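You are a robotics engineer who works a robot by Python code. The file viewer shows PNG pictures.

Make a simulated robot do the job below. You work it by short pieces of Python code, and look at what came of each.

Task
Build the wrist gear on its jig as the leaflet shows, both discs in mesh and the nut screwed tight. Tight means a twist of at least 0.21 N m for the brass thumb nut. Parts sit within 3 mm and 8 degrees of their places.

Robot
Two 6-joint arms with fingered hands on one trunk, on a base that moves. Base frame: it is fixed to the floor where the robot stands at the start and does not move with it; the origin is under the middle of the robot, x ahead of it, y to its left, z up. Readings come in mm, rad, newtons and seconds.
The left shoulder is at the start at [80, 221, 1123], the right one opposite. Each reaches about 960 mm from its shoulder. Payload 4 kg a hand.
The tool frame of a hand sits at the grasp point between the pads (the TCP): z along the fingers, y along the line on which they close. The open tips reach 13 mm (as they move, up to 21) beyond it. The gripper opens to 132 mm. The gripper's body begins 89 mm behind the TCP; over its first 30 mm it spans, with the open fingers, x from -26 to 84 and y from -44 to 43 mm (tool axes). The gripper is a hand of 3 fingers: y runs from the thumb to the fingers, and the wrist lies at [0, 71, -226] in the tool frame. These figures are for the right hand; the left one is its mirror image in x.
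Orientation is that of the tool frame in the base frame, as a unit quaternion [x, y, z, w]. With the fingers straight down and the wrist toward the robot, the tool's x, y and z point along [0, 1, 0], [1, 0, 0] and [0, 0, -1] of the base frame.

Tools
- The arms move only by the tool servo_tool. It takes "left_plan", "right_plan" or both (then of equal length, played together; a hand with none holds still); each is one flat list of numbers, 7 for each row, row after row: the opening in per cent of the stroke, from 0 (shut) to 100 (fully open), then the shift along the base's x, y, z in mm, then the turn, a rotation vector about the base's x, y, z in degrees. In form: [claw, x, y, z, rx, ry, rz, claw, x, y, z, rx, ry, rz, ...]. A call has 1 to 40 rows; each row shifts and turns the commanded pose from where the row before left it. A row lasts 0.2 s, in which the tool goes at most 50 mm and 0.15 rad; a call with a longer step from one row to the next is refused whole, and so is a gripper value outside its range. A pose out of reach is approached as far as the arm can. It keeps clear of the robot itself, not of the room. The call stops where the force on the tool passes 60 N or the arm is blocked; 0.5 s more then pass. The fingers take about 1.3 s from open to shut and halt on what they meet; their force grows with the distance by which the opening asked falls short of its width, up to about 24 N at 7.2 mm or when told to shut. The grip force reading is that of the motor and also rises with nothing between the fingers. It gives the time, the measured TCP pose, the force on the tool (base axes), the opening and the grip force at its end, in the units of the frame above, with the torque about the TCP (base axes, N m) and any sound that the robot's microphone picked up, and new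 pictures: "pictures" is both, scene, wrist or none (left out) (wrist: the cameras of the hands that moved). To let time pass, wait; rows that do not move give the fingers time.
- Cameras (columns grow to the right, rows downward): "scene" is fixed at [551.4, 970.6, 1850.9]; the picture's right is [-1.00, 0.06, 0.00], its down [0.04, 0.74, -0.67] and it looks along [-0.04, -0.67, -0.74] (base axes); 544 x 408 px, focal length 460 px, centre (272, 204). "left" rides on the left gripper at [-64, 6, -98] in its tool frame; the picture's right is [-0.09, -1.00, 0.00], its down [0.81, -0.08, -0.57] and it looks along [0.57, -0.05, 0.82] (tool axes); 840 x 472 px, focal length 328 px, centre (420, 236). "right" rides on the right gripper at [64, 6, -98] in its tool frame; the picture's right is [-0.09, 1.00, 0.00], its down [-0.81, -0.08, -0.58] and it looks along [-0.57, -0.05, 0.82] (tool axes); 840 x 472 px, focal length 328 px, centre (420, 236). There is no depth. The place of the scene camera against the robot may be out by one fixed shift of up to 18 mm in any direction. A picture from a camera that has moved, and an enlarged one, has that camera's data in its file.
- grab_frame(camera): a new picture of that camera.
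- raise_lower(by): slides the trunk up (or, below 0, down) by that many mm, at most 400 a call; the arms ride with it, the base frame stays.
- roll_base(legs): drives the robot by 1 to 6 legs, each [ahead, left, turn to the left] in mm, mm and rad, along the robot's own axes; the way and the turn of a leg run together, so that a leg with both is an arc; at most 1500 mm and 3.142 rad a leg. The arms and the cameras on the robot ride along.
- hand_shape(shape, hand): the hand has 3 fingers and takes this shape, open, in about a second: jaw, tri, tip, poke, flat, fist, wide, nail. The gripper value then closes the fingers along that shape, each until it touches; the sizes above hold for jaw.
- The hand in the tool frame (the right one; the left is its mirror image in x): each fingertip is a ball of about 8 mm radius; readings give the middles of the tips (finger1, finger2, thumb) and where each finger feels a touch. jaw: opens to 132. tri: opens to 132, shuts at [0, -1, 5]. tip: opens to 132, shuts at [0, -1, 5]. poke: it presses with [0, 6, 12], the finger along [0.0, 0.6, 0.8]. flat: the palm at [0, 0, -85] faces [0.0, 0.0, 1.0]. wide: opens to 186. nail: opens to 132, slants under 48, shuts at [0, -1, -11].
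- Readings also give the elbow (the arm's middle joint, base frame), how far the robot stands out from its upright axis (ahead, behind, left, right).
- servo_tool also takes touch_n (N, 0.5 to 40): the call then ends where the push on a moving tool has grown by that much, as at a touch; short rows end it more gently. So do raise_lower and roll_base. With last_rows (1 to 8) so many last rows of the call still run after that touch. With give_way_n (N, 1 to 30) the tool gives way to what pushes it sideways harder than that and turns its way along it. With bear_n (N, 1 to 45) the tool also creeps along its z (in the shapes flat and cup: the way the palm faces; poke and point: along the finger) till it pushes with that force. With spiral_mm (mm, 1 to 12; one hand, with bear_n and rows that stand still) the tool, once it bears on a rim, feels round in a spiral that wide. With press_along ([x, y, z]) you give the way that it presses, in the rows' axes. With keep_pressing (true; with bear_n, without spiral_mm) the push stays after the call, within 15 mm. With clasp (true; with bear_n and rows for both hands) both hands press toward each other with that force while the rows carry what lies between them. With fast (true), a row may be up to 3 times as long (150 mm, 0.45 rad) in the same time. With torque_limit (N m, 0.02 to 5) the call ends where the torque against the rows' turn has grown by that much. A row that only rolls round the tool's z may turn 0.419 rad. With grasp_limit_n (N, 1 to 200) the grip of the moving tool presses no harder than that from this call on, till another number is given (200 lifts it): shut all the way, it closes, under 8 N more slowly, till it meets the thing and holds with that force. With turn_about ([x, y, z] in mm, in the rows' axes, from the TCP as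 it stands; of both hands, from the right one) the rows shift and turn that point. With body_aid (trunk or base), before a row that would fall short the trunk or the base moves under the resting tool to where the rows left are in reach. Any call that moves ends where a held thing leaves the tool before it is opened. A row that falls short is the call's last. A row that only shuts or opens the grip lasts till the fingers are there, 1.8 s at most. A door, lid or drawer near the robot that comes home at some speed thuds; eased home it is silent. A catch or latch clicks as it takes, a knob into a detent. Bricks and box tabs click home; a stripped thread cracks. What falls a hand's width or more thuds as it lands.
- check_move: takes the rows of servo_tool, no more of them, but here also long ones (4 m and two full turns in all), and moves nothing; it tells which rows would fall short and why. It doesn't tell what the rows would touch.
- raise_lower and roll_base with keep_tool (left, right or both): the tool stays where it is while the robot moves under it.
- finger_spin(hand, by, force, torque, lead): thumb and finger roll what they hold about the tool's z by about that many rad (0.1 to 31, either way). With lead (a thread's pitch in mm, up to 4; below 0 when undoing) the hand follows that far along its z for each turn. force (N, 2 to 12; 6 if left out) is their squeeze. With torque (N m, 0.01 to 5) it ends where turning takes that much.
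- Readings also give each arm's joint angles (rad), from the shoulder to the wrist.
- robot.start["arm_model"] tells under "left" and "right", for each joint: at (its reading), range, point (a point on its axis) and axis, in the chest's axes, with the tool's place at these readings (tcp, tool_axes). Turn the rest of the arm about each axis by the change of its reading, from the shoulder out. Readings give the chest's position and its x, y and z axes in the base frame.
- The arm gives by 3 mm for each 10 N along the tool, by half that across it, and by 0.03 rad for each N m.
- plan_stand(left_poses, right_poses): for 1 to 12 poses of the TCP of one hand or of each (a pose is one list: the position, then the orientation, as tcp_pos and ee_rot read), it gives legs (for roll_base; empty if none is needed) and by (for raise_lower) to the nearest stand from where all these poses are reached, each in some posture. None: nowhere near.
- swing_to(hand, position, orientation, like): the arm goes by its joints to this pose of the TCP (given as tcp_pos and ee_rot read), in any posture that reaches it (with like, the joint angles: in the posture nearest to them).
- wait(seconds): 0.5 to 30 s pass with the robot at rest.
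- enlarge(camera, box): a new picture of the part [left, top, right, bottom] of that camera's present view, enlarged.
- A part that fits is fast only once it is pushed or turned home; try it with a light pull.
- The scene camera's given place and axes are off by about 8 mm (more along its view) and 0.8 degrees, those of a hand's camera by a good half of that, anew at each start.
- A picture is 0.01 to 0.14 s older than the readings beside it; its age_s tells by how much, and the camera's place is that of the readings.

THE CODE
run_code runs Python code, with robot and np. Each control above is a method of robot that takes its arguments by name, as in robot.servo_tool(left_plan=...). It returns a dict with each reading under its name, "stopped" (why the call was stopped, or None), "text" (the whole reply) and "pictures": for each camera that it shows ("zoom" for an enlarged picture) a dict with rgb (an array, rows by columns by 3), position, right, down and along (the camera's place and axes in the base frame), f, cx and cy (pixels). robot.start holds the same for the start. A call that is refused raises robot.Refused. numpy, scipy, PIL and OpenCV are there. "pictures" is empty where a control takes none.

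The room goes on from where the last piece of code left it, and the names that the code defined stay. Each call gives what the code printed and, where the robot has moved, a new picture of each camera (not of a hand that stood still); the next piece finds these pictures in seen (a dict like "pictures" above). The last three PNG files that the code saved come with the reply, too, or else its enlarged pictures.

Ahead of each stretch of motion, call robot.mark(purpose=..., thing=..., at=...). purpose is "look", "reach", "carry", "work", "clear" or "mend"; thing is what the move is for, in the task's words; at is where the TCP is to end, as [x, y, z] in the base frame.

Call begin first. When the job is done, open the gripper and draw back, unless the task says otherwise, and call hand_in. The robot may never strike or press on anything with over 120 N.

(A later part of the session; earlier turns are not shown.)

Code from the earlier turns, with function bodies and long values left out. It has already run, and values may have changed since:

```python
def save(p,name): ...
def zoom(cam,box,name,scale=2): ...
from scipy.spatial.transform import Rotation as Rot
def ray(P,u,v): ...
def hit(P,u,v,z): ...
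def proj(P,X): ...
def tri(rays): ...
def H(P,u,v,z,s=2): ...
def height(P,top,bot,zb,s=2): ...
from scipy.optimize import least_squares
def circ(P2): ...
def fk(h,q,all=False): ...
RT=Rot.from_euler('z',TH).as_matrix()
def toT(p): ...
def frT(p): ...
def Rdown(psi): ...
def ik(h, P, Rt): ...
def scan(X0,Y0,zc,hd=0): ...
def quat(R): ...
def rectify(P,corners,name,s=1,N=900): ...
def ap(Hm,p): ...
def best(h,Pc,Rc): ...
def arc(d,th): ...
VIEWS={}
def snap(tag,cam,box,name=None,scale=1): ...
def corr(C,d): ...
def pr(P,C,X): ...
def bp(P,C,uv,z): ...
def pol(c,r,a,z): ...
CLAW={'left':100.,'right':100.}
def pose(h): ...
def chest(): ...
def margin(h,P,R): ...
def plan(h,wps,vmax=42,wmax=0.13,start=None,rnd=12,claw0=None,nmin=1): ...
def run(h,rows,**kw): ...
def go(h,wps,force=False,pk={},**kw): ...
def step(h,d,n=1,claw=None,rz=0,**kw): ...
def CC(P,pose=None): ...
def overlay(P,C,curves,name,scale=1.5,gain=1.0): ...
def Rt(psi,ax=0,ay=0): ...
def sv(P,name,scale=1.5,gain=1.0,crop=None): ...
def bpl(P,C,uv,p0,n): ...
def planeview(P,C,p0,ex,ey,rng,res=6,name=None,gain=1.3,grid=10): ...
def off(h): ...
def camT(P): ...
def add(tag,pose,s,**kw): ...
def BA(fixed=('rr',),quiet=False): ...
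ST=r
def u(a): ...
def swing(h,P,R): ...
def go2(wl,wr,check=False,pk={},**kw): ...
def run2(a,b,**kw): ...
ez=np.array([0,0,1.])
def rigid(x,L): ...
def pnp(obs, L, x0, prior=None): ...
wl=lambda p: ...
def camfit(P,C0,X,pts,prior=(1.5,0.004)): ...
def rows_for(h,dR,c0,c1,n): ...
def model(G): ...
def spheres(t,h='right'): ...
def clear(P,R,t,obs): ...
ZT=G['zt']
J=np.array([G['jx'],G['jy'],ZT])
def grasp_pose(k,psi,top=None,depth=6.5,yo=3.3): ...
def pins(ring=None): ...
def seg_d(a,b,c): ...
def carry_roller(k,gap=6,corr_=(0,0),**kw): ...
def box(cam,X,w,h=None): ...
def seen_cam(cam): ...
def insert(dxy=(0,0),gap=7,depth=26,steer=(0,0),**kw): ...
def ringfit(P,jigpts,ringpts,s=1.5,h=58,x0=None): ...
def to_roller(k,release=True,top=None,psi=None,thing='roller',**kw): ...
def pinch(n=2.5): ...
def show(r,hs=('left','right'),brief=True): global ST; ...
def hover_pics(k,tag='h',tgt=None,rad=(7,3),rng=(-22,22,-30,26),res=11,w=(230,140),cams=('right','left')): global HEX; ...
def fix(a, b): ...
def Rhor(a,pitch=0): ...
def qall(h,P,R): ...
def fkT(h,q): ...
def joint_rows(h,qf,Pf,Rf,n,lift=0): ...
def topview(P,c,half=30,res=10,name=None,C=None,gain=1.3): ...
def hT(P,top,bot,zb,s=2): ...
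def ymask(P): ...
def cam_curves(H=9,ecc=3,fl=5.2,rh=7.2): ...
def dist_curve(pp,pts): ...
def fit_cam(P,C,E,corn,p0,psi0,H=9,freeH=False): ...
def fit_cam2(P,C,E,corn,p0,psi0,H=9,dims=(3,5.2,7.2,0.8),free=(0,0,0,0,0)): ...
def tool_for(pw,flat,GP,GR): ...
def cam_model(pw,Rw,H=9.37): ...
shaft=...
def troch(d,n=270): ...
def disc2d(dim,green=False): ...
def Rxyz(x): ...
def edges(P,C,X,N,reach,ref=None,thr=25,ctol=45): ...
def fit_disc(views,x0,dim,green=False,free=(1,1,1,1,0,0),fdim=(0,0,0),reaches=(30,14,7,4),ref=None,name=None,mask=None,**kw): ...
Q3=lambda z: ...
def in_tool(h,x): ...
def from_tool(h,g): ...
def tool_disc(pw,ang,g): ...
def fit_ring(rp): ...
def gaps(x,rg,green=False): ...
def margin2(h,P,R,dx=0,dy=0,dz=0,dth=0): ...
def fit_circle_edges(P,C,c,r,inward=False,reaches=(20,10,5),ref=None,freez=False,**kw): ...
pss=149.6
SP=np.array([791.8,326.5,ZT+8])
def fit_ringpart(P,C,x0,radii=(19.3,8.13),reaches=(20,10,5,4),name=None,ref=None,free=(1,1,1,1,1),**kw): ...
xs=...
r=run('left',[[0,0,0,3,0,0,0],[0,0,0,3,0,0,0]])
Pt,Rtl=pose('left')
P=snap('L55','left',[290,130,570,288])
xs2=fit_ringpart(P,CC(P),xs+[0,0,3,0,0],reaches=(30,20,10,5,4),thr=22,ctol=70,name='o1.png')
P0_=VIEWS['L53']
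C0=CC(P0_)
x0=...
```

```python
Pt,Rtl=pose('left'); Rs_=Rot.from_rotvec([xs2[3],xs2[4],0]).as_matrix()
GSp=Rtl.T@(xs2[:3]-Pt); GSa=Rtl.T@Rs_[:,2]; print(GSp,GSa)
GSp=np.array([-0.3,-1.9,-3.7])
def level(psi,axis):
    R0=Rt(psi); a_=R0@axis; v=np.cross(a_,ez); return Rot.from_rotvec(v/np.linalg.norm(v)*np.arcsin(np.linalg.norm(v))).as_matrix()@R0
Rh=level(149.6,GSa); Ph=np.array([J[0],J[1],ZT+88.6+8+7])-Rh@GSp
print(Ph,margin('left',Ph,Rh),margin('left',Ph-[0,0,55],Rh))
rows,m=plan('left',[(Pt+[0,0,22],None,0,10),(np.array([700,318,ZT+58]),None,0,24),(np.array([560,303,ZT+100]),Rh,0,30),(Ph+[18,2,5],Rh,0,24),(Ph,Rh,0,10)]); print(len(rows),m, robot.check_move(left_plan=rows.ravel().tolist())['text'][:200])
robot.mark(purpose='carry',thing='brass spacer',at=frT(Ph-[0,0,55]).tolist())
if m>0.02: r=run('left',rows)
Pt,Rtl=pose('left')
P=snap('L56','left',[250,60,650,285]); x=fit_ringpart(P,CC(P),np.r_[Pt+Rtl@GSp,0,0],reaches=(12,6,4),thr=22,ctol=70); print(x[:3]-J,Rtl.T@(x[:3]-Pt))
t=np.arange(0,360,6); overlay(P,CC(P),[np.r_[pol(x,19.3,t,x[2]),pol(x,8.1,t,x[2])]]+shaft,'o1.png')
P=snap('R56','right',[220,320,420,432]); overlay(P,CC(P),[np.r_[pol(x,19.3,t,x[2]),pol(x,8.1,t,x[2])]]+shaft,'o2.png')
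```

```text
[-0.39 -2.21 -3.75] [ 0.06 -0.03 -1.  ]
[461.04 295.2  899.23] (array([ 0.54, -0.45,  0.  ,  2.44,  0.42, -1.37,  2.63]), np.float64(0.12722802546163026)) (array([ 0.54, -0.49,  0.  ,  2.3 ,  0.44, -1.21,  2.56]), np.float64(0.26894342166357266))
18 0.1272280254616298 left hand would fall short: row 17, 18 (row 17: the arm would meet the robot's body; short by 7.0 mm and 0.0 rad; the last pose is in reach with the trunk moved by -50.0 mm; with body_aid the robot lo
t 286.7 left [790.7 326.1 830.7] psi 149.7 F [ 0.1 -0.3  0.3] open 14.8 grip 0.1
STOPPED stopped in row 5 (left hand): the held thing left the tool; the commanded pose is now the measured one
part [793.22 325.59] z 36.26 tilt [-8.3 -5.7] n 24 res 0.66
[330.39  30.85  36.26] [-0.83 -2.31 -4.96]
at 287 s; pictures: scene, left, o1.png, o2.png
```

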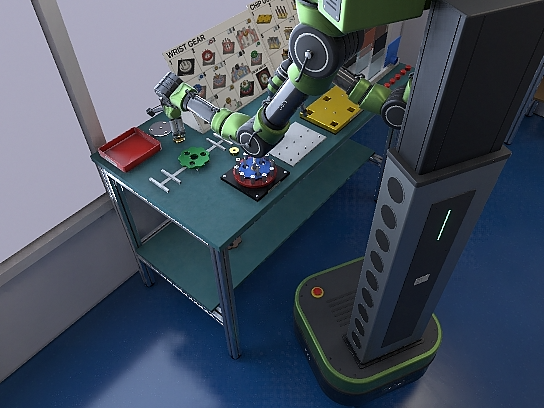

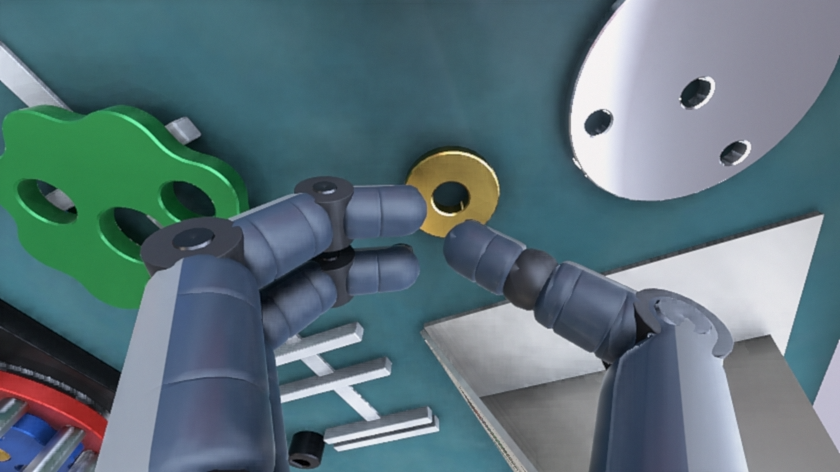

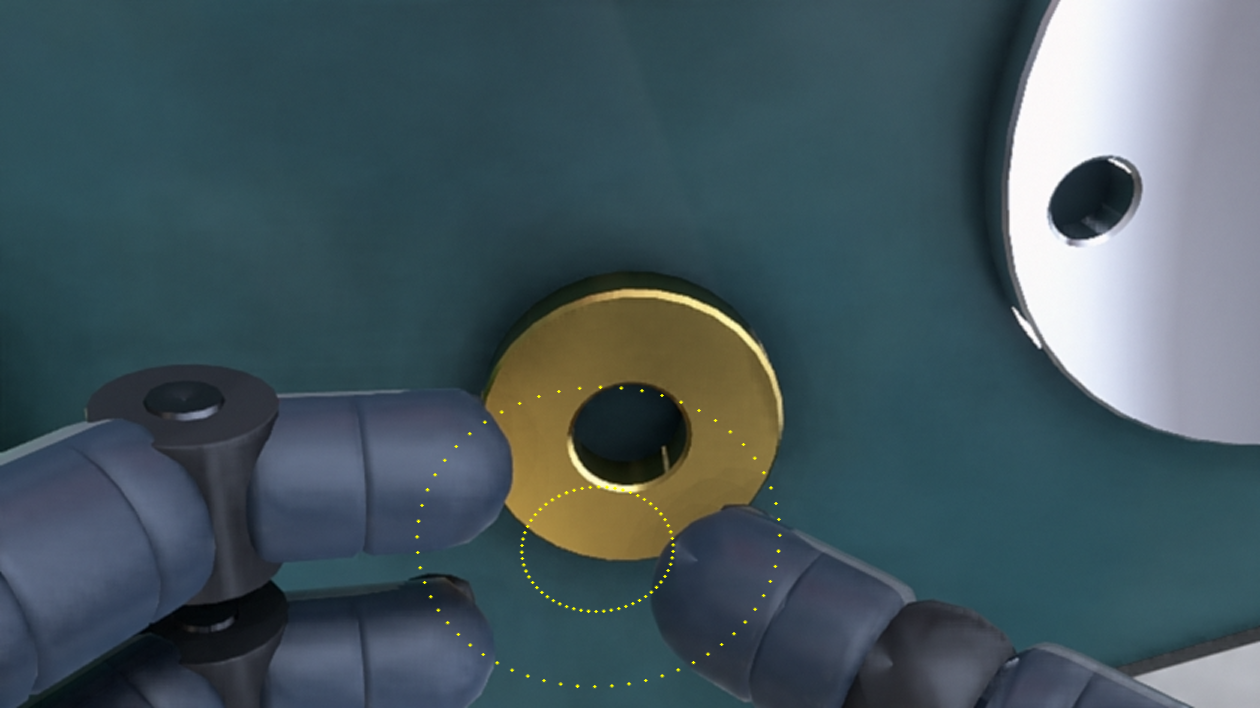

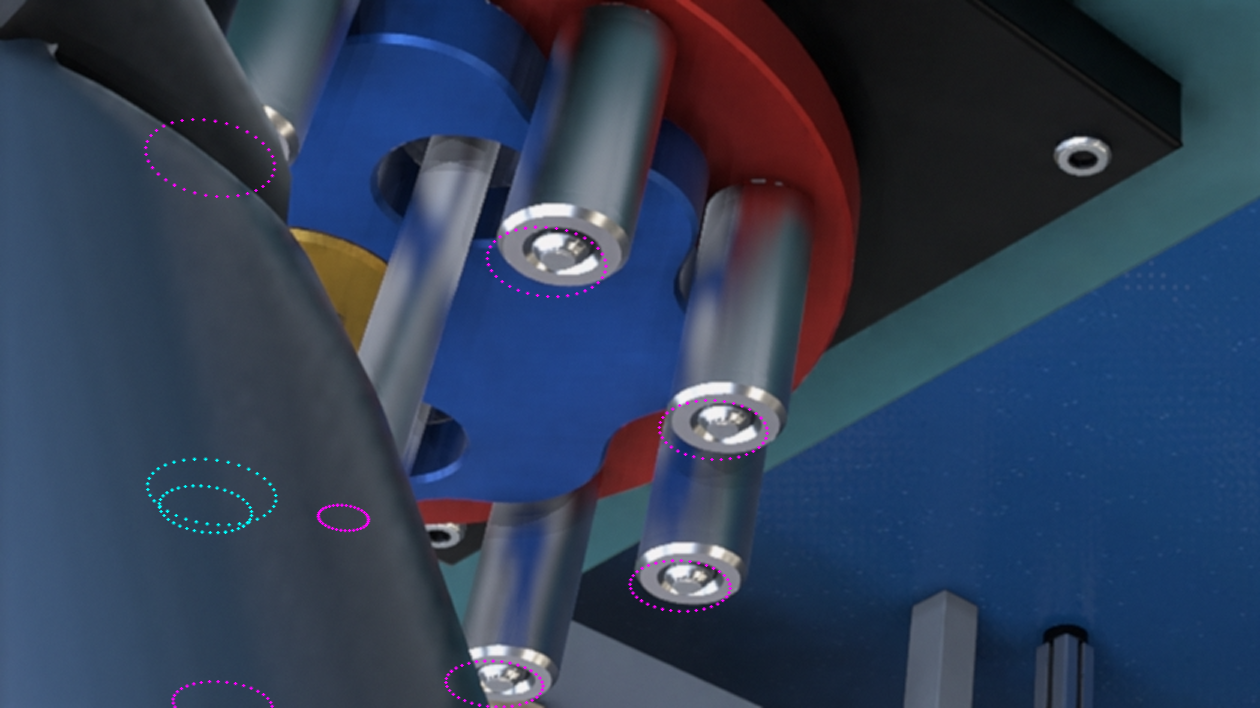

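```python
P=VIEWS['L56']; c=bp(P,CC(P),np.array([(630,437)])/1.5,ZT+7.5)[0]; xs=fit_ringpart(P,CC(P),[*c,0,0],free=(1,1,1,0,0),thr=22,ctol=70)
def cm(h,P,R,via=None):
    P0,R0=pose(h); rows=[]
    for P1,R1 in ([] if via is None else via)+[(P,R)]:
        rows.append([CLAW[h],*frT(np.asarray(P1)-P0),*np.degrees(frT(Rot.from_matrix(R1@R0.T).as_rotvec()))]); P0,R0=np.asarray(P1),R1
    return robot.check_move(**{h+'_plan':[float(v) for v in np.ravel(rows)]})['text'].split('\n')[0]
for ps in (70,90,110,130,150,190):
    for z in (45,75,100,120):
        P_=np.array([J[0],J[1],ZT+z]); q,m=margin('left',P_,Rt(ps)); t_=cm('left',P_,Rt(ps),[(np.array([620,310,ZT+z]),Rt(min(ps,150)))]); print(ps,z,q.round(2),round(m,2),t_[:110])
```

```text
part [797.11 321.83] z 7.72 tilt [0. 0.] n 160 res 0.24
70 45 [ 0.58 -0.24  0.    2.13  0.74 -2.09  1.45] -0.08 left hand would fall short: row 1, 2 (row 1: joint 5 at its end (1 is at the shoulder); short by 11.0 mm and 0
70 75 [ 0.58 -0.22  0.    2.2   0.78 -2.15  1.52] -0.15 left hand would fall short: row 1, 2 (row 1: joint 5 at its end (1 is at the shoulder); short by 22.0 mm and 0
70 100 [ 0.58 -0.19  0.    2.25  0.82 -2.21  1.59] -0.2 left hand would fall short: row 1, 2 (row 1: joint 5 at its end (1 is at the shoulder); short by 31.0 mm and 0
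70 120 [ 0.58 -0.17  0.    2.29  0.86 -2.25  1.66] -0.25 left hand would fall short: row 1, 2 (row 1: joint 5 at its end (1 is at the shoulder); short by 38.0 mm and 0
90 45 [ 0.6  -0.3   0.    2.18  0.74 -1.87  1.69] 0.14 every row is in reach
90 75 [ 0.6  -0.28  0.    2.25  0.76 -1.94  1.76] 0.07 every row is in reach
90 100 [ 0.6  -0.26  0.    2.31  0.78 -2.    1.82] 0.01 every row is in reach
90 120 [ 0.6  -0.23  0.    2.35  0.81 -2.04  1.87] -0.04 left hand would fall short: row 2 (row 2: joint 5 at its end (1 is at the shoulder); short by 158.0 mm and 0.0
110 45 [ 0.6  -0.37  0.    2.23  0.68 -1.63  1.94] 0.34 every row is in reach
110 75 [ 0.6  -0.35  0.    2.31  0.68 -1.71  2.  ] 0.26 every row is in reach
110 100 [ 0.6  -0.33  0.    2.36  0.69 -1.77  2.05] 0.2 every row is in reach
110 120 [ 0.6  -0.3   0.    2.41  0.7  -1.82  2.1 ] 0.16 every row is in reach
130 45 [ 0.55 -0.44  0.    2.27  0.55 -1.39  2.24] 0.29 left hand would fall short: row 2 (row 2: the arm would meet the robot's body; short by 11.0 mm and 0.0 rad; t
130 75 [ 0.55 -0.42  0.    2.35  0.55 -1.48  2.29] 0.21 left hand would fall short: row 2 (row 2: the arm would meet the robot's body; short by 4.0 mm and 0.0 rad; th
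130 100 [ 0.55 -0.4   0.    2.41  0.54 -1.55  2.33] 0.15 every row is in reach
130 120 [ 0.55 -0.37  0.    2.46  0.54 -1.61  2.37] 0.11 every row is in reach
150 45 [ 0.46 -0.49  0.    2.3   0.33 -1.19  2.63] 0.26 left hand would fall short: row 2 (row 2: the arm would meet the robot's body; short by 28.0 mm and 0.0 rad; t
150 75 [ 0.46 -0.47  0.    2.38  0.32 -1.28  2.66] 0.18 left hand would fall short: row 2 (row 2: the arm would meet the robot's body; short by 22.0 mm and 0.0 rad; n
150 100 [ 0.46 -0.45  0.    2.44  0.31 -1.36  2.69] 0.12 left hand would fall short: row 2 (row 2: the arm would meet the robot's body; short by 15.0 mm and 0.0 rad; t
150 120 [ 0.46 -0.42  0.    2.49  0.31 -1.43  2.71] 0.07 left hand would fall short: row 2 (row 2: the arm would meet the robot's body; short by 6.0 mm and 0.0 rad; no
190 45 [ 0.22 -0.49  0.    2.3  -0.31 -1.18 -2.67] 0.26 left hand would fall short: row 2 (row 2: joint 6 at its end (1 is at the shoulder); short by 83.0 mm and 0.36
190 75 [ 0.22 -0.47  0.    2.38 -0.3  -1.27 -2.7 ] 0.18 left hand would fall short: row 2 (row 2: joint 6 at its end (1 is at the shoulder); short by 85.0 mm and 0.38
190 100 [ 0.22 -0.45  0.    2.45 -0.29 -1.35 -2.72] 0.12 left hand would fall short: row 2 (row 2: joint 6 at its end (1 is at the shoulder); short by 85.0 mm and 0.38
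190 120 [ 0.22 -0.43  0.    2.49 -0.29 -1.42 -2.74] 0.07 left hand would fall short: row 2 (row 2: joint 6 at its end (1 is at the shoulder); short by 87.0 mm and 0.38
at 287 s; pictures: scene
```

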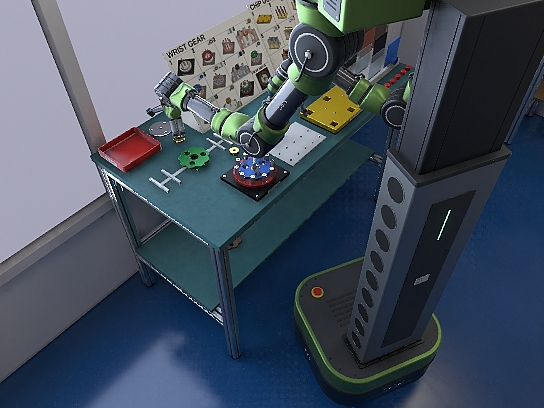

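```python
def mount(h):
    ps=[];rs=[]
    for k,P in VIEWS.items():
        if P.get('cam')==h and 'tcp' in P:
            C=CC(P); Pt=toT(P['tcp']); Rtl=RT.T@P['R']; ps.append(Rtl.T@(C[0]-Pt)); rs.append(Rtl.T@C[1])
    ps=np.array(ps); med=np.median(ps,0); k=np.linalg.norm(ps-med,axis=1)<2.5
    return ps[k].mean(0),Rot.from_matrix(np.array(rs)[k]).mean().as_matrix(),ps[k].std(0),k.sum()
MNT={h:mount(h) for h in ('left','right')}; print({h:(m[0],m[2],m[3]) for h,m in MNT.items()})
def CM(P):
    """camera from the hand's pose and the mean mount: free of noise relative to the tool"""
    Pt=toT(P['tcp']); Rtl=RT.T@P['R']; m=MNT[P['cam']]; return (Pt+Rtl@m[0],Rtl@m[1])
def tool_of(P,X): return (RT.T@P['R']).T@(np.asarray(X)-toT(P['tcp']))
for t_,z in (('L51',7.5),('L52',7.5),('L53',8),('L55',14.5)):
    P=VIEWS[t_]; x=fit_ringpart(P,CM(P),[792.7,325.7,ZT+z,0,0],thr=22,ctol=70); print(t_,tool_of(P,x[:3]))
SP=xs[:3].copy(); Rs=Rt(pss,1.0); Ps=np.array([*(SP[:2]+2*u(pss)[:2]),801.6])
robot.mark(purpose='mend',thing='brass spacer',at=frT(Ps).tolist())
r=go('left',[(Ps+[0,0,16],Rs,28,5),(Ps+[0,0,5],Rs,28,6),(Ps,Rs,28,3)],touch_n=2.5)
P=snap('L57','left',[290,130,570,288]); x=fit_ringpart(P,CM(P),[*SP,0,0],free=(1,1,1,0,0),thr=22,ctol=70,name='o1.png'); print(tool_of(P,x[:3]))
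Pt,Rtl=pose('left'); print(r['left_fingertips'],(np.array(r['left_fingertips'])@Rtl.T+Pt-x[:3]).round(1))
```

```text
{'left': (array([-62.29,   9.22, -96.15]), array([0.37, 0.55, 0.44]), np.int64(62)), 'right': (array([ 62.72,  -1.05, -97.49]), array([0.41, 0.41, 0.43]), np.int64(53))}
part [791.78 326.42] z 7.33 tilt [-0.3  0.1] n 122 res 0.23
L51 [ 0.06  0.26 -7.8 ]
part [791.89 326.38] z 7.42 tilt [-0.2  0.2] n 118 res 0.25
L52 [ 0.05  0.47 -8.28]
part [793.81 324.9 ] z 7.67 tilt [3.8 0.6] n 142 res 0.24
L53 [ 0.33 -1.91 -3.16]
part [793.26 324.8 ] z 14.43 tilt [3.9 0.5] n 143 res 0.24
L55 [ 0.3  -1.91 -3.22]
t 289.1 left [795.  322.3 801.7] psi 149.7 F [ 1.2 -0.2  1.3] open 36.9 grip 0.0 tips [[-13.1, 26.3, -10.3], [11.2, 26.6, -10.8], [-0.2, -28.4, -11.7]] touch [None, None, [0.0, -22.2, -6.5]]
part [797.49 320.14] z 7.84 tilt [0. 0.] n 141 res 0.25
[ 0.57 -3.31 -5.45]
[[-13.1, 26.3, -10.3], [11.2, 26.6, -10.8], [-0.2, -28.4, -11.7]] [[-18.7  26.8   4.3]
 [-31.3   6.    4.7]
 [ 21.9 -12.    6.7]]
at 289 s; pictures: scene, left, o1.png
```

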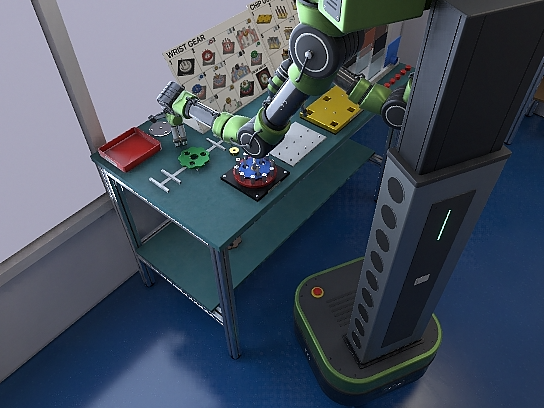

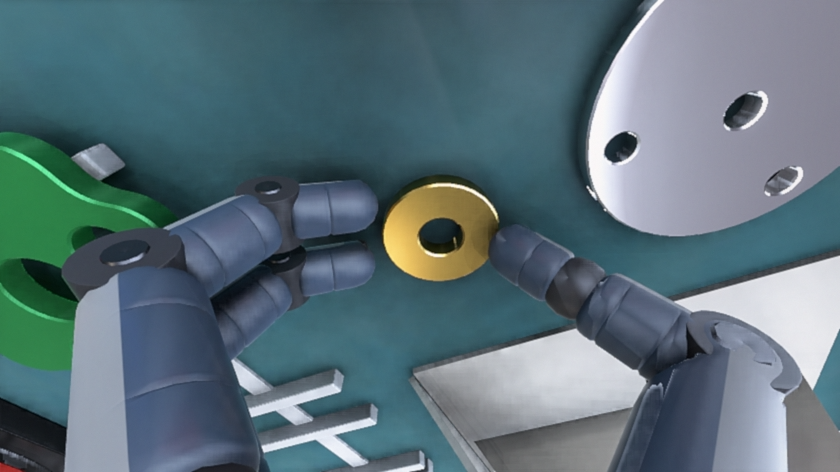

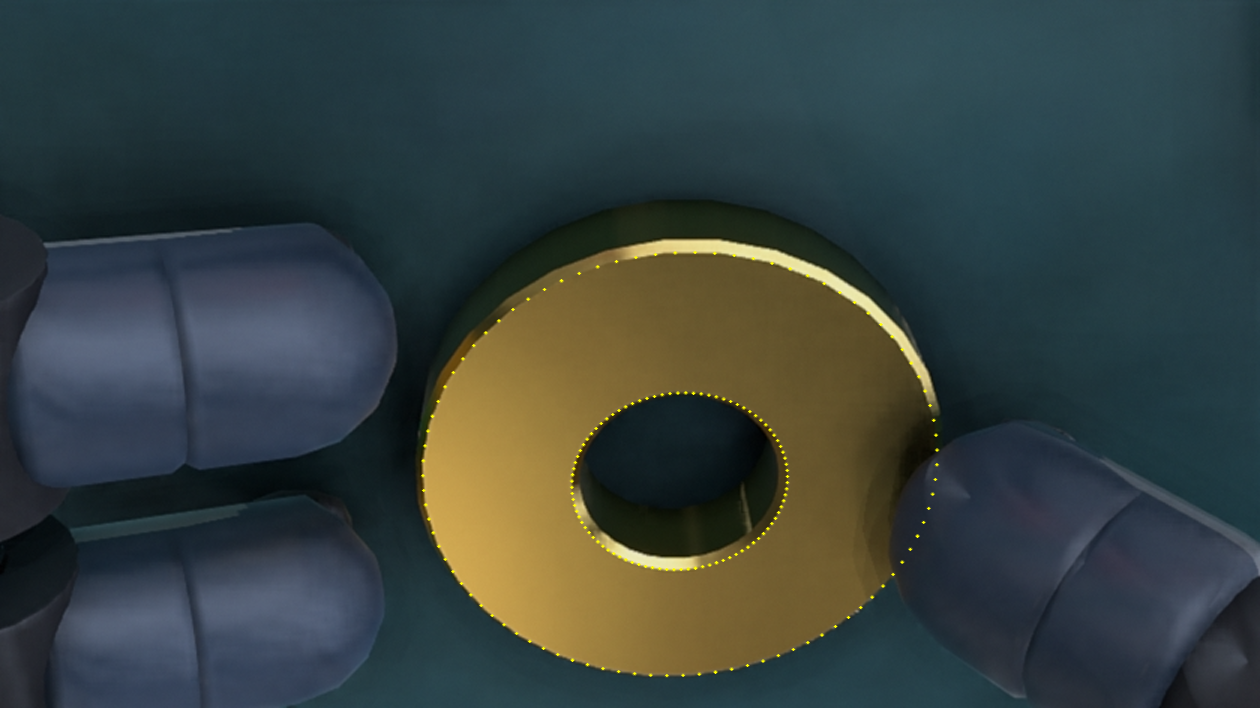

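```python
r=run('left',[[0,0,0,0,0,0,0],[0,0,0,0,0,0,0],[0,0,0,0,0,0,0]],grasp_limit_n=6)
P=snap('L58','left',[290,130,570,288]); x=fit_ringpart(P,CM(P),x,thr=22,ctol=70,name='o1.png'); print(tool_of(P,x[:3]))
```

```text
t 290.5 left [795.8 323.2 802.7] psi 149.7 F [-0.1  0.9  3.9] open 30.0 grip 5.9 tips [[-11.8, 19.3, -10.9], [12.7, 20.1, -11.0], [0.7, -24.7, -13.0]] touch [[-7.8, 13.3, -3.7], [7.7, 14.0, -3.7], [-0.1, -25.3, -4.6]]
part [799.28 320.34] z 8.53 tilt [0.6 1.6] n 150 res 0.23
[ 0.71 -4.62 -5.1 ]
at 291 s; pictures: scene, left, o1.png
```

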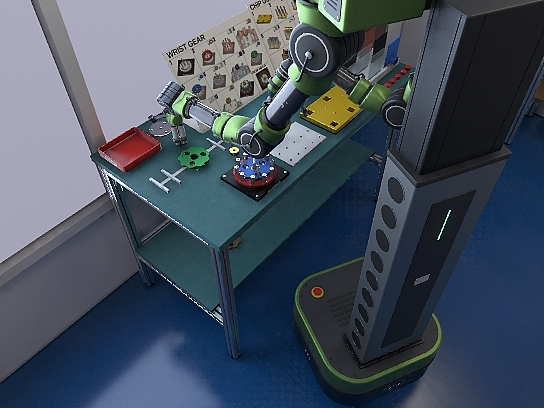

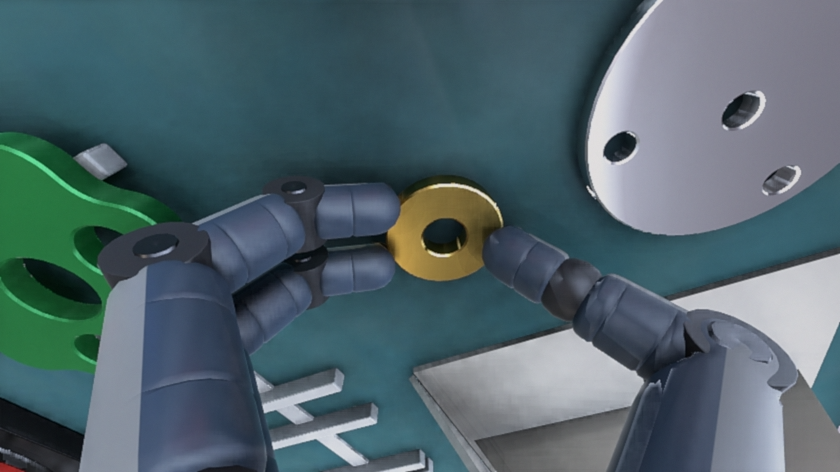

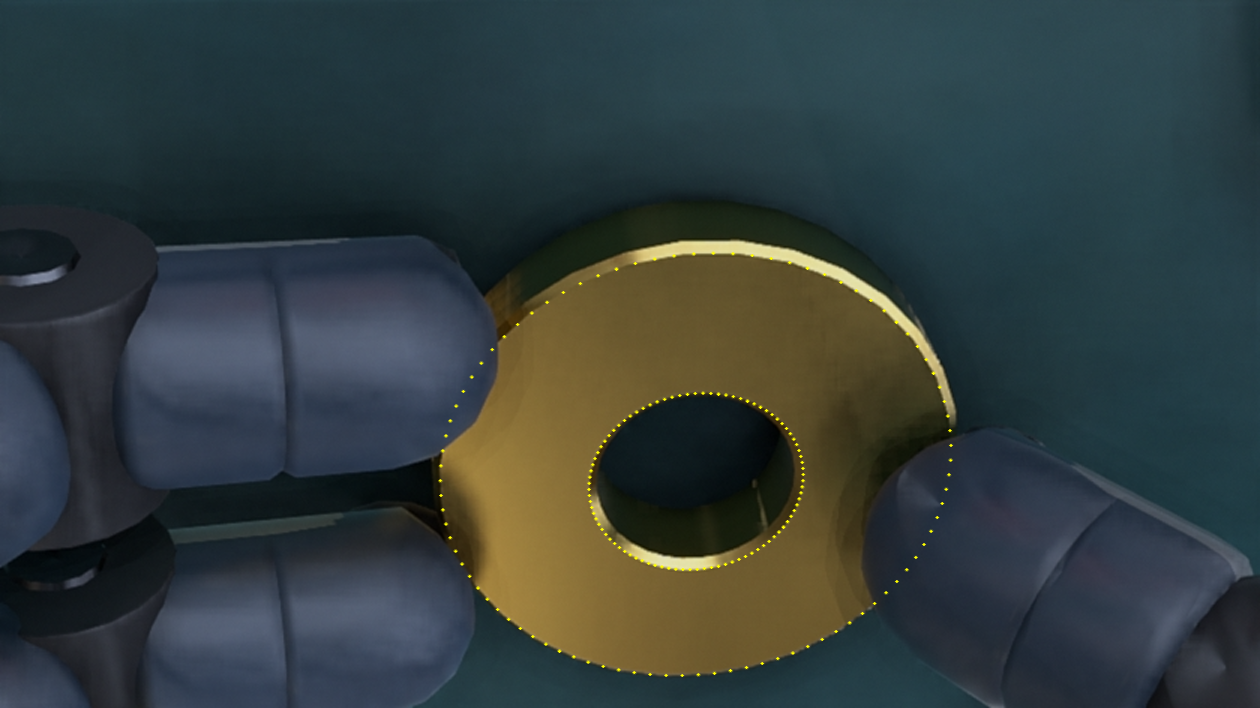

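```python
robot.mark(purpose='carry',thing='brass spacer',at=frT([J[0],J[1],ZT+70]).tolist())
r=run('left',[[0,0,0,z,0,0,0] for z in (1,1.5,2.5,3.5,3.5)])
P=snap('L59','left',[290,130,570,288]); x=fit_ringpart(P,CM(P),x+[0,0,9,0,0],thr=22,ctol=70,name='o1.png'); print(tool_of(P,x[:3]))
```

```text
t 291.9 left [795.9 322.8 811.5] psi 149.7 F [-0.1 -0.1 -1.8] open 28.5 grip 6.1 tips [[-11.8, 19.3, -10.9], [12.3, 19.3, -10.0], [0.7, -24.7, -13.0]] touch [[-7.6, 14.4, -4.1], [7.6, 14.0, -4.2], [-1.9, -23.7, -2.0]]
part [799.67 319.88] z 16.77 tilt [1.8 3. ] n 148 res 0.25
[ 0.61 -4.81 -4.56]
at 292 s; pictures: scene, left, o1.png
```

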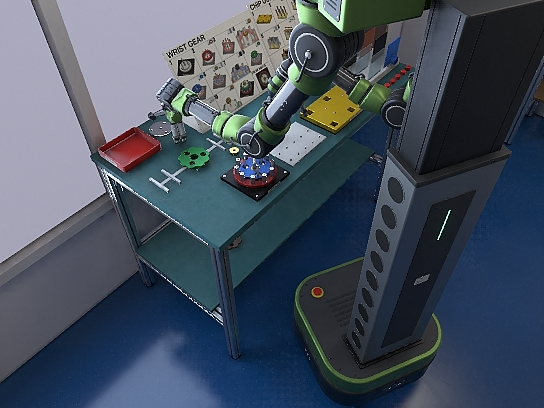

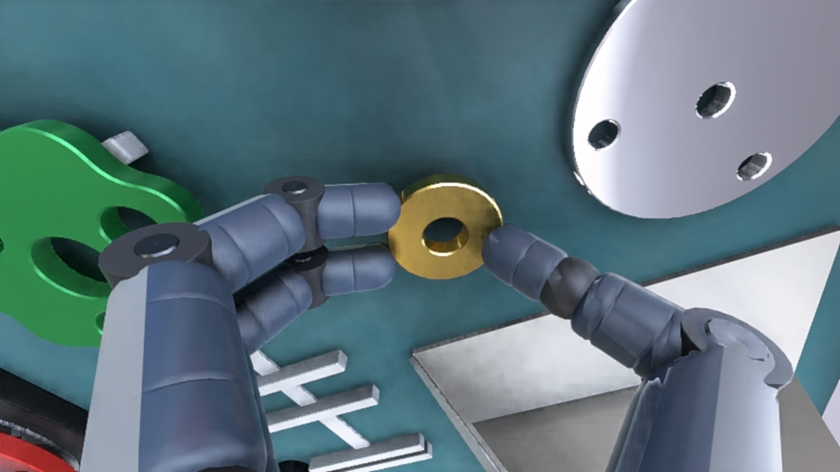

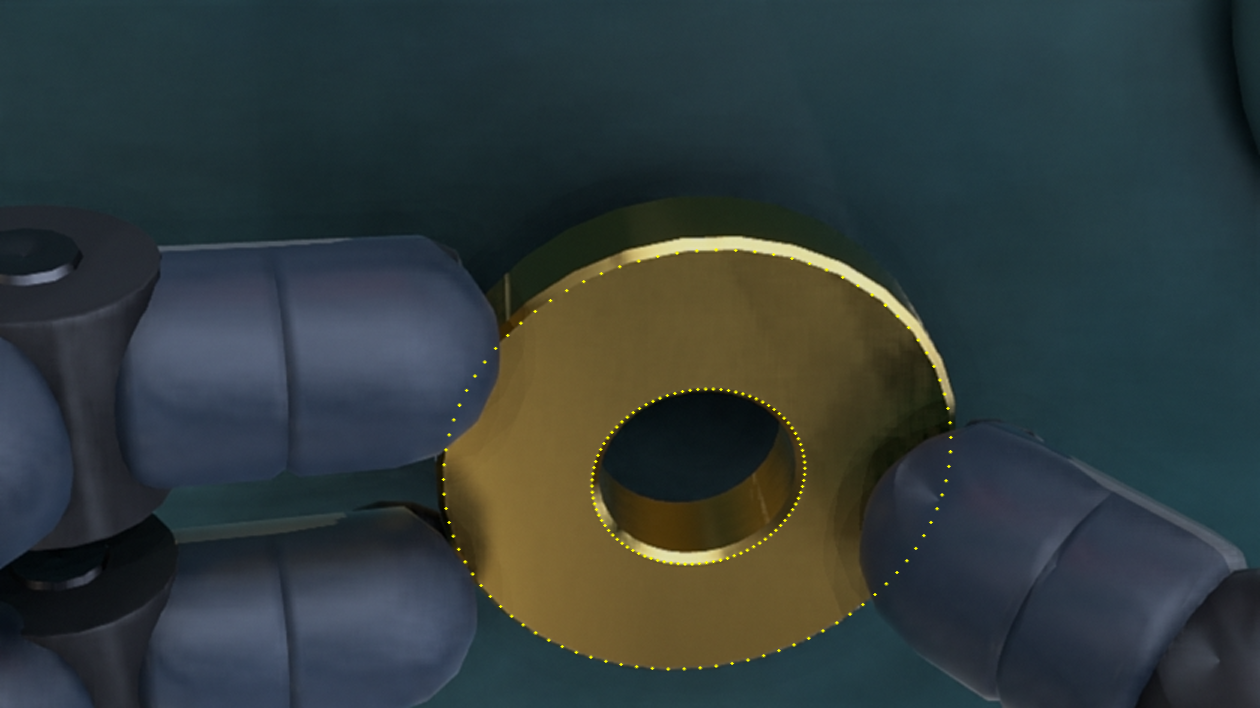

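```python
P=VIEWS['L49cam']; print('narrow rails',bp(P,CC(P),np.array([(592,150),(637,182),(675,217),(717,249)])/1.5,ZT+8.7).round(1))
P=VIEWS['R49']; print(bp(P,CC(P),np.array([(162,60),(175,50),(178,42),(190,33)]),ZT+8.7).round(1))
Pc=VIEWS['L49cam']; print('black cam',bp(Pc,CC(Pc),np.array([(467,357)])/1.5,ZT+18))
for X in (655,665,680):
    print(X,'right',[(ps,round(float(margin('right',[X,156,ZT+17],Rt(ps))[1]),2)) for ps in (240,250,260,270,280)],'left',[(ps,round(float(margin('left',[X,156,ZT+13],Rt(ps))[1]),2)) for ps in (100,115,130,140,150)])
print(cm('left',np.array([665,156,ZT+13]),Rt(130),[(np.array([720,305,ZT+20]),Rt(135))]))
print(cm('right',np.array([662,156,ZT+17]),Rt(255)))
print(cm('right',np.array([J[0],J[1],ZT+50]),Rt(270)), margin('right',[J[0],J[1],ZT+110],Rt(270)))
print(toT(ST['left_elbow']),toT(ST['right_elbow']))
```

```text
narrow rails [[626.9 164.6 808.1]
 [627.4 157.7 808.1]
 [627.1 150.7 808.1]
 [627.4 143.7 808.1]]
[[626.6 161.5 808.1]
 [624.8 152.7 808.1]
 [625.6 148.4 808.1]
 [623.9 140.6 808.1]]
black cam [[604.85 156.68 817.37]]
655 right [(240, -1.0), (250, -1.0), (260, -1.0), (270, -1.0), (280, -1.0)] left [(100, 0.56), (115, 0.7), (130, 0.47), (140, 0.27), (150, 0.05)]
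665 right [(240, -1.0), (250, -1.0), (260, -1.0), (270, -1.0), (280, -1.0)] left [(100, 0.56), (115, 0.71), (130, 0.48), (140, 0.28), (150, 0.06)]
680 right [(240, -1.0), (250, -1.0), (260, -1.0), (270, -1.0), (280, -1.0)] left [(100, 0.57), (115, 0.71), (130, 0.5), (140, 0.29), (150, 0.07)]
every row is in reach
right hand would fall short: row 1 (row 1: the arm is stretched; short by 19.0 mm and 0.035 rad; the last pose is in reach with the trunk moved by -50.0 mm; with body_aid the robot looks for a place from which the rows are in reach)
right hand would fall short: row 1 (row 1: the arm would meet the other arm; short by 16.0 mm and 0.052 rad; the last pose is in reach with the trunk moved by 50.0 mm; with body_aid the robot looks for a place from which the rows are in reach) (array([-1.03,  0.49,  0.  ,  1.41,  0.59, -1.51,  2.18]), np.float64(0.502126893196901))
[ 384.43  344.34 1042.9 ] [ 154.09  -25.25 1032.1 ]
at 292 s; pictures: scene
```

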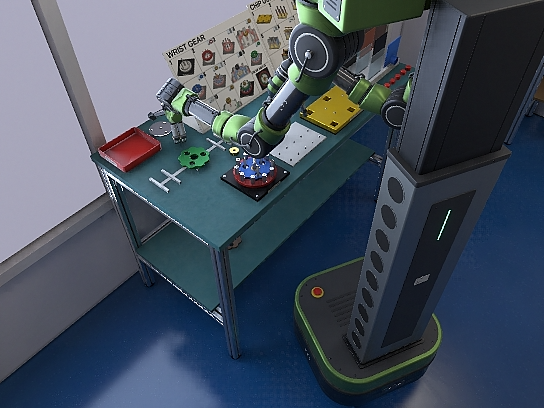

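```python
Pt,Rtl=pose('left'); GSp=tool_of(VIEWS['L59'],x[:3]); GSa=Rtl.T@Rot.from_rotvec([x[3],x[4],0]).as_matrix()[:,2]; print(GSp,GSa)
Rr=level(105,GSa); Pr=np.array([678.5,155,ZT+8.7+8+4])-Rr@GSp
wps=[(np.array([768,321,ZT+24]),level(148,GSa),0,6.5),(np.array([716,305,ZT+25]),level(140,GSa),0,8),(np.array([690,240,ZT+21]),level(122,GSa),0,8),(Pr+[1,12,0.5],Rr,0,8),(Pr,Rr,0,5)]
rows,m=plan('left',wps,wmax=0.04); print(len(rows),m,Pr); t_=robot.check_move(left_plan=rows.ravel().tolist())['text']; print(t_[:100]); assert t_.startswith('every')
robot.mark(purpose='mend',thing='brass spacer',at=frT(Pr-[0,0,4]).tolist())
r=run('left',rows)
Pt,Rtl=pose('left'); P=snap('L60','left',[250,110,610,312]); x=fit_ringpart(P,CM(P),np.r_[Pt+Rtl@GSp,0,0],thr=22,ctol=70,name='o1.png'); print(tool_of(P,x[:3]))
```

```text
[ 0.61 -4.81 -4.56] [-0.   -0.08 -1.  ]
33 0.5355214357717202 [677.94 159.45 815.15]
every row is in reach
left fingertips at the last pose, as now bent (base frame): [[622.0, -338.0, 8
t 299.1 left [678.  160.5 817.5] psi 104.9 F [-0.7  0.2 -1.6] open 27.2 grip 5.3 tips [[-12.5, 20.2, -9.7], [12.9, 19.8, -9.3], [-0.1, -23.6, -13.1]] touch [[-6.6, 14.6, -3.1], [7.3, 15.0, -3.7], [-2.3, -23.4, -2.2]]
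part [678.37 157.19] z 22.45 tilt [-3.1  0.5] n 156 res 0.43
[ 0.53 -3.6  -4.04]
at 299 s; pictures: scene, left, o1.png
```

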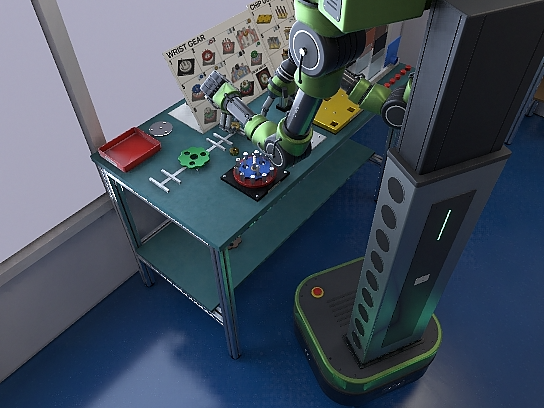

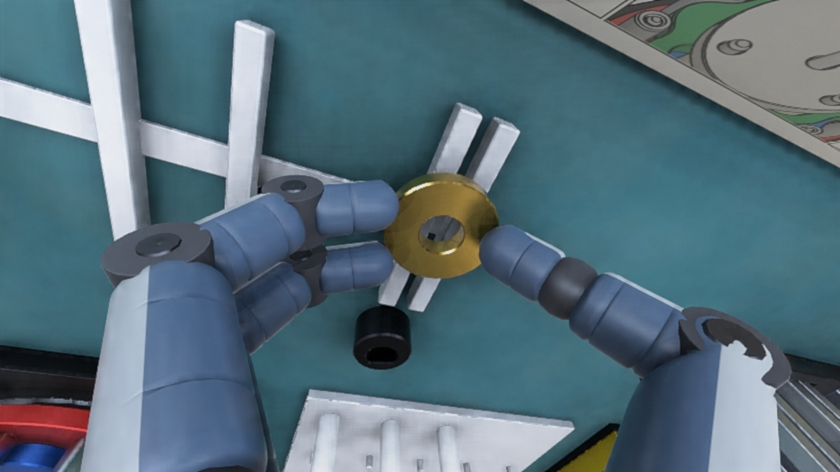

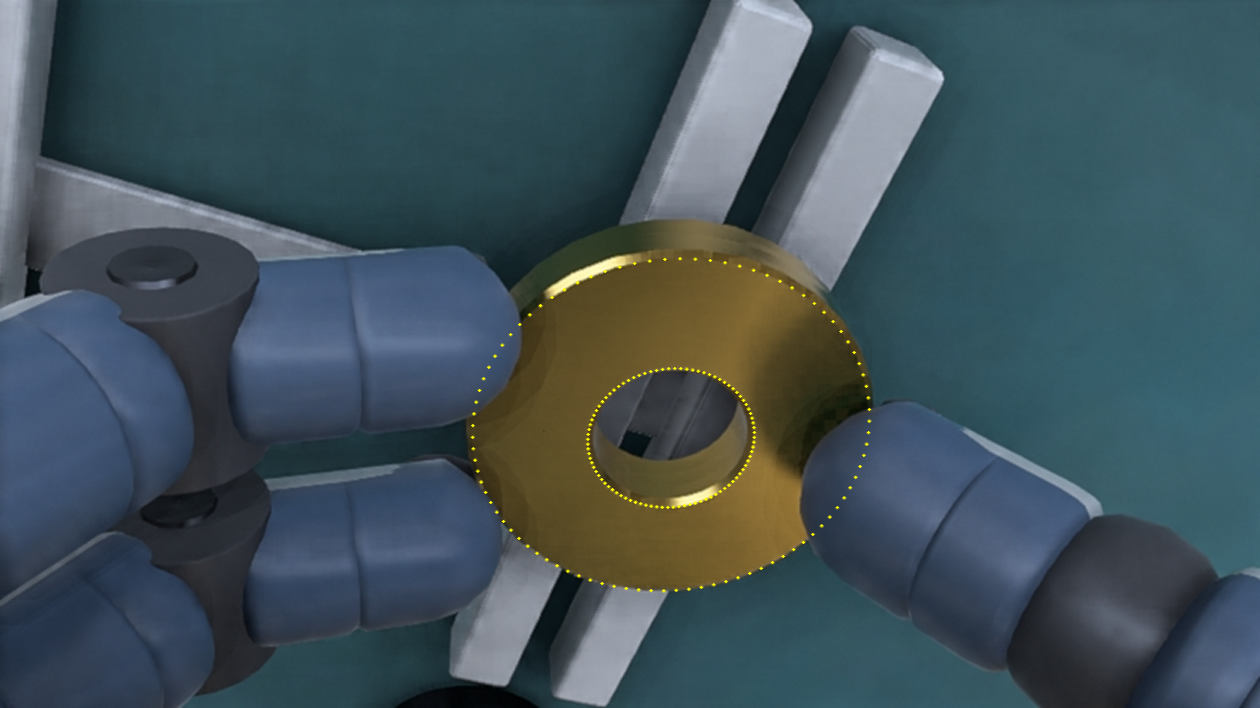

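```python
W=bp(P,CM(P),np.array([(748,8),(810,25),(880,50),(942,75),(452,673),(508,685),(555,695),(606,705)])/1.5,ZT+8.7); print(W.round(1)); yc=W[:,1].mean(); print(yc)
dy=yc-x[1]
r=run('left',[[0,*frT([0,dy*0.7,-2]),0,0,0],[0,*frT([0,dy*0.3,-2]),0,0,0],[0,0,0,-1.5,0,0,0]],pictures='none')
r=run('left',[[34,0,0,0,0,0,0]],pictures='none')
P=snap('L61','left',[250,110,610,312]); x=fit_ringpart(P,CM(P),[x[0],yc,ZT+16.7,0,0],free=(1,1,1,0,0),thr=22,ctol=70,name='o1.png'); print(tool_of(P,x[:3]),r['left_fingertips'])
```

```text
[[715.7 163.3 808.1]
 [716.2 157.3 808.1]
 [716.3 150.2 808.1]
 [716.2 143.4 808.1]
 [627.6 164.9 808.1]
 [627.4 157.3 808.1]
 [627.3 150.8 808.1]
 [627.3 143.5 808.1]]
153.83938392794184
t 300.1 left [677.4 157.1 812.9] psi 104.9 F [-0.1 -0.3 -0.7] open 26.9 grip 6.2 tips [[-11.8, 19.4, -9.8], [12.9, 19.8, -9.3], [-0.5, -25.1, -13.6]] touch [[-6.9, 14.3, -2.6], [6.7, 15.4, -3.0], [-1.2, -23.4, -2.2]]
t 301.2 left [677.  157.  812.8] psi 104.9 F [-0.3 -0.6 -0.2] open 45.6 grip 0.1
part [677.64 152.9 ] z 16.95 tilt [0. 0.] n 134 res 0.26
[ 0.47 -4.43 -3.16] [[-11.2, 31.4, -10.6], [12.2, 30.1, -10.8], [-0.4, -32.1, -11.4]]
at 301 s; pictures: scene, left, o1.png
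```

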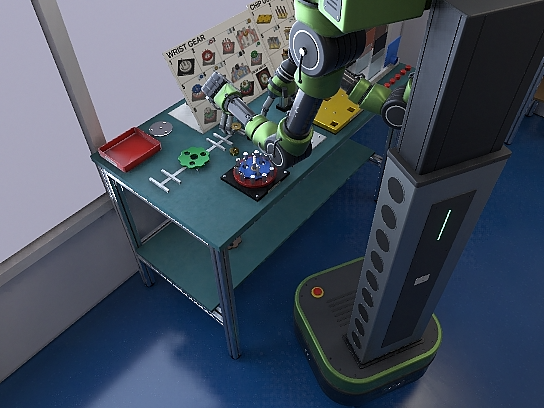

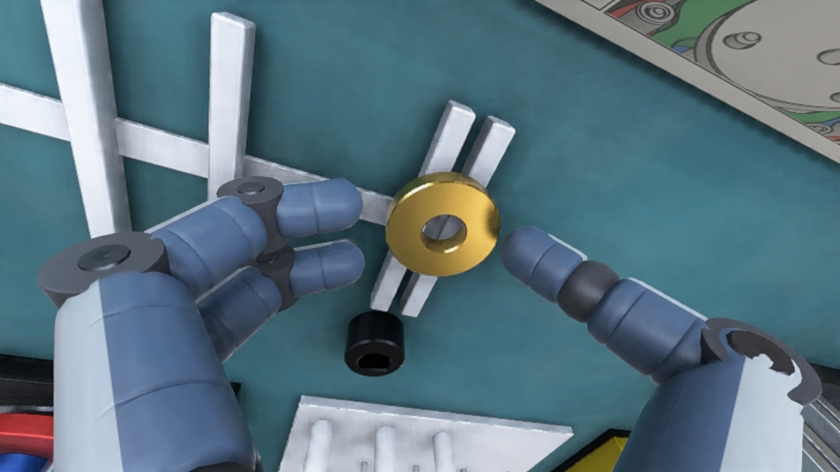

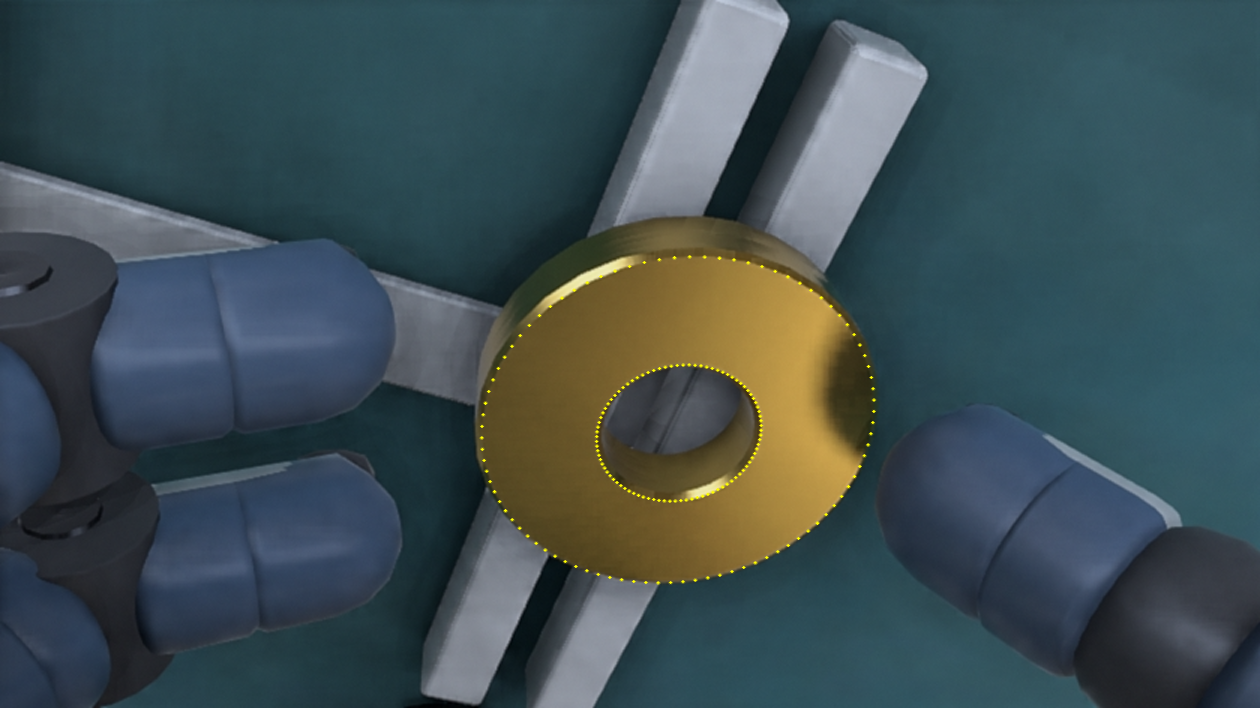

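```python
SP=x[:3].copy(); Rs=Rt(105,-1.2); Ps=np.array([*(SP[:2]-0.4*u(105)[:2]),801.8]); p,_=pose('left')
robot.mark(purpose='reach',thing='brass spacer',at=frT(Ps).tolist())
r=go('left',[(np.array([*Ps[:2],p[2]-3]),Rs,34,4),(Ps,Rs,34,4)],touch_n=3,pictures='none')
r=run('left',[[0,0,0,0,0,0,0]],grasp_limit_n=7,pictures='none')
P=snap('L62','left',[250,110,610,312]); x=fit_ringpart(P,CM(P),x,thr=22,ctol=70); print(tool_of(P,x[:3]))
robot.mark(purpose='carry',thing='brass spacer',at=frT([J[0],J[1],ZT+76]).tolist())
r=run('left',[[0,0,0,z,0,0,0] for z in (3,6,8)])
P=snap('L63','left',[250,110,610,312]); x=fit_ringpart(P,CM(P),x+[0,0,17,0,0],thr=22,ctol=70,name='o1.png'); print(tool_of(P,x[:3]))
```

```text
t 302.8 left [679.  150.5 799.8] psi 104.9 F [-0.5 -0.2  0. ] open 45.6 grip 0.1
t 303.8 left [679.2 150.5 799.5] psi 104.9 F [-0.  -0.4 -0.3] open 34.1 grip 7.2 tips [[-12.6, 24.5, -11.6], [12.1, 25.1, -10.7], [-0.3, -26.1, -11.9]] touch [[-8.8, 20.0, -10.7], [7.6, 19.6, -10.7], [-1.0, -19.3, -11.6]]
part [678.74 151.09] z 15.87 tilt [-0.7 -0.5] n 144 res 0.26
[  0.2    0.95 -15.72]
t 304.9 left [677.5 152.3 816.9] psi 104.9 F [-0.1  0.9 -1.4] open 33.5 grip 7.0 tips [[-12.6, 24.5, -11.6], [12.1, 25.1, -10.7], [0.4, -25.2, -11.7]] touch [[-8.6, 18.8, -10.9], [7.1, 19.2, -11.2], [0.4, -18.6, -12.5]]
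part [677.04 153.05] z 33.1 tilt [-0.6 -0.9] n 149 res 0.27
[  0.2    1.18 -15.55]
at 305 s; pictures: scene, left, o1.png
```

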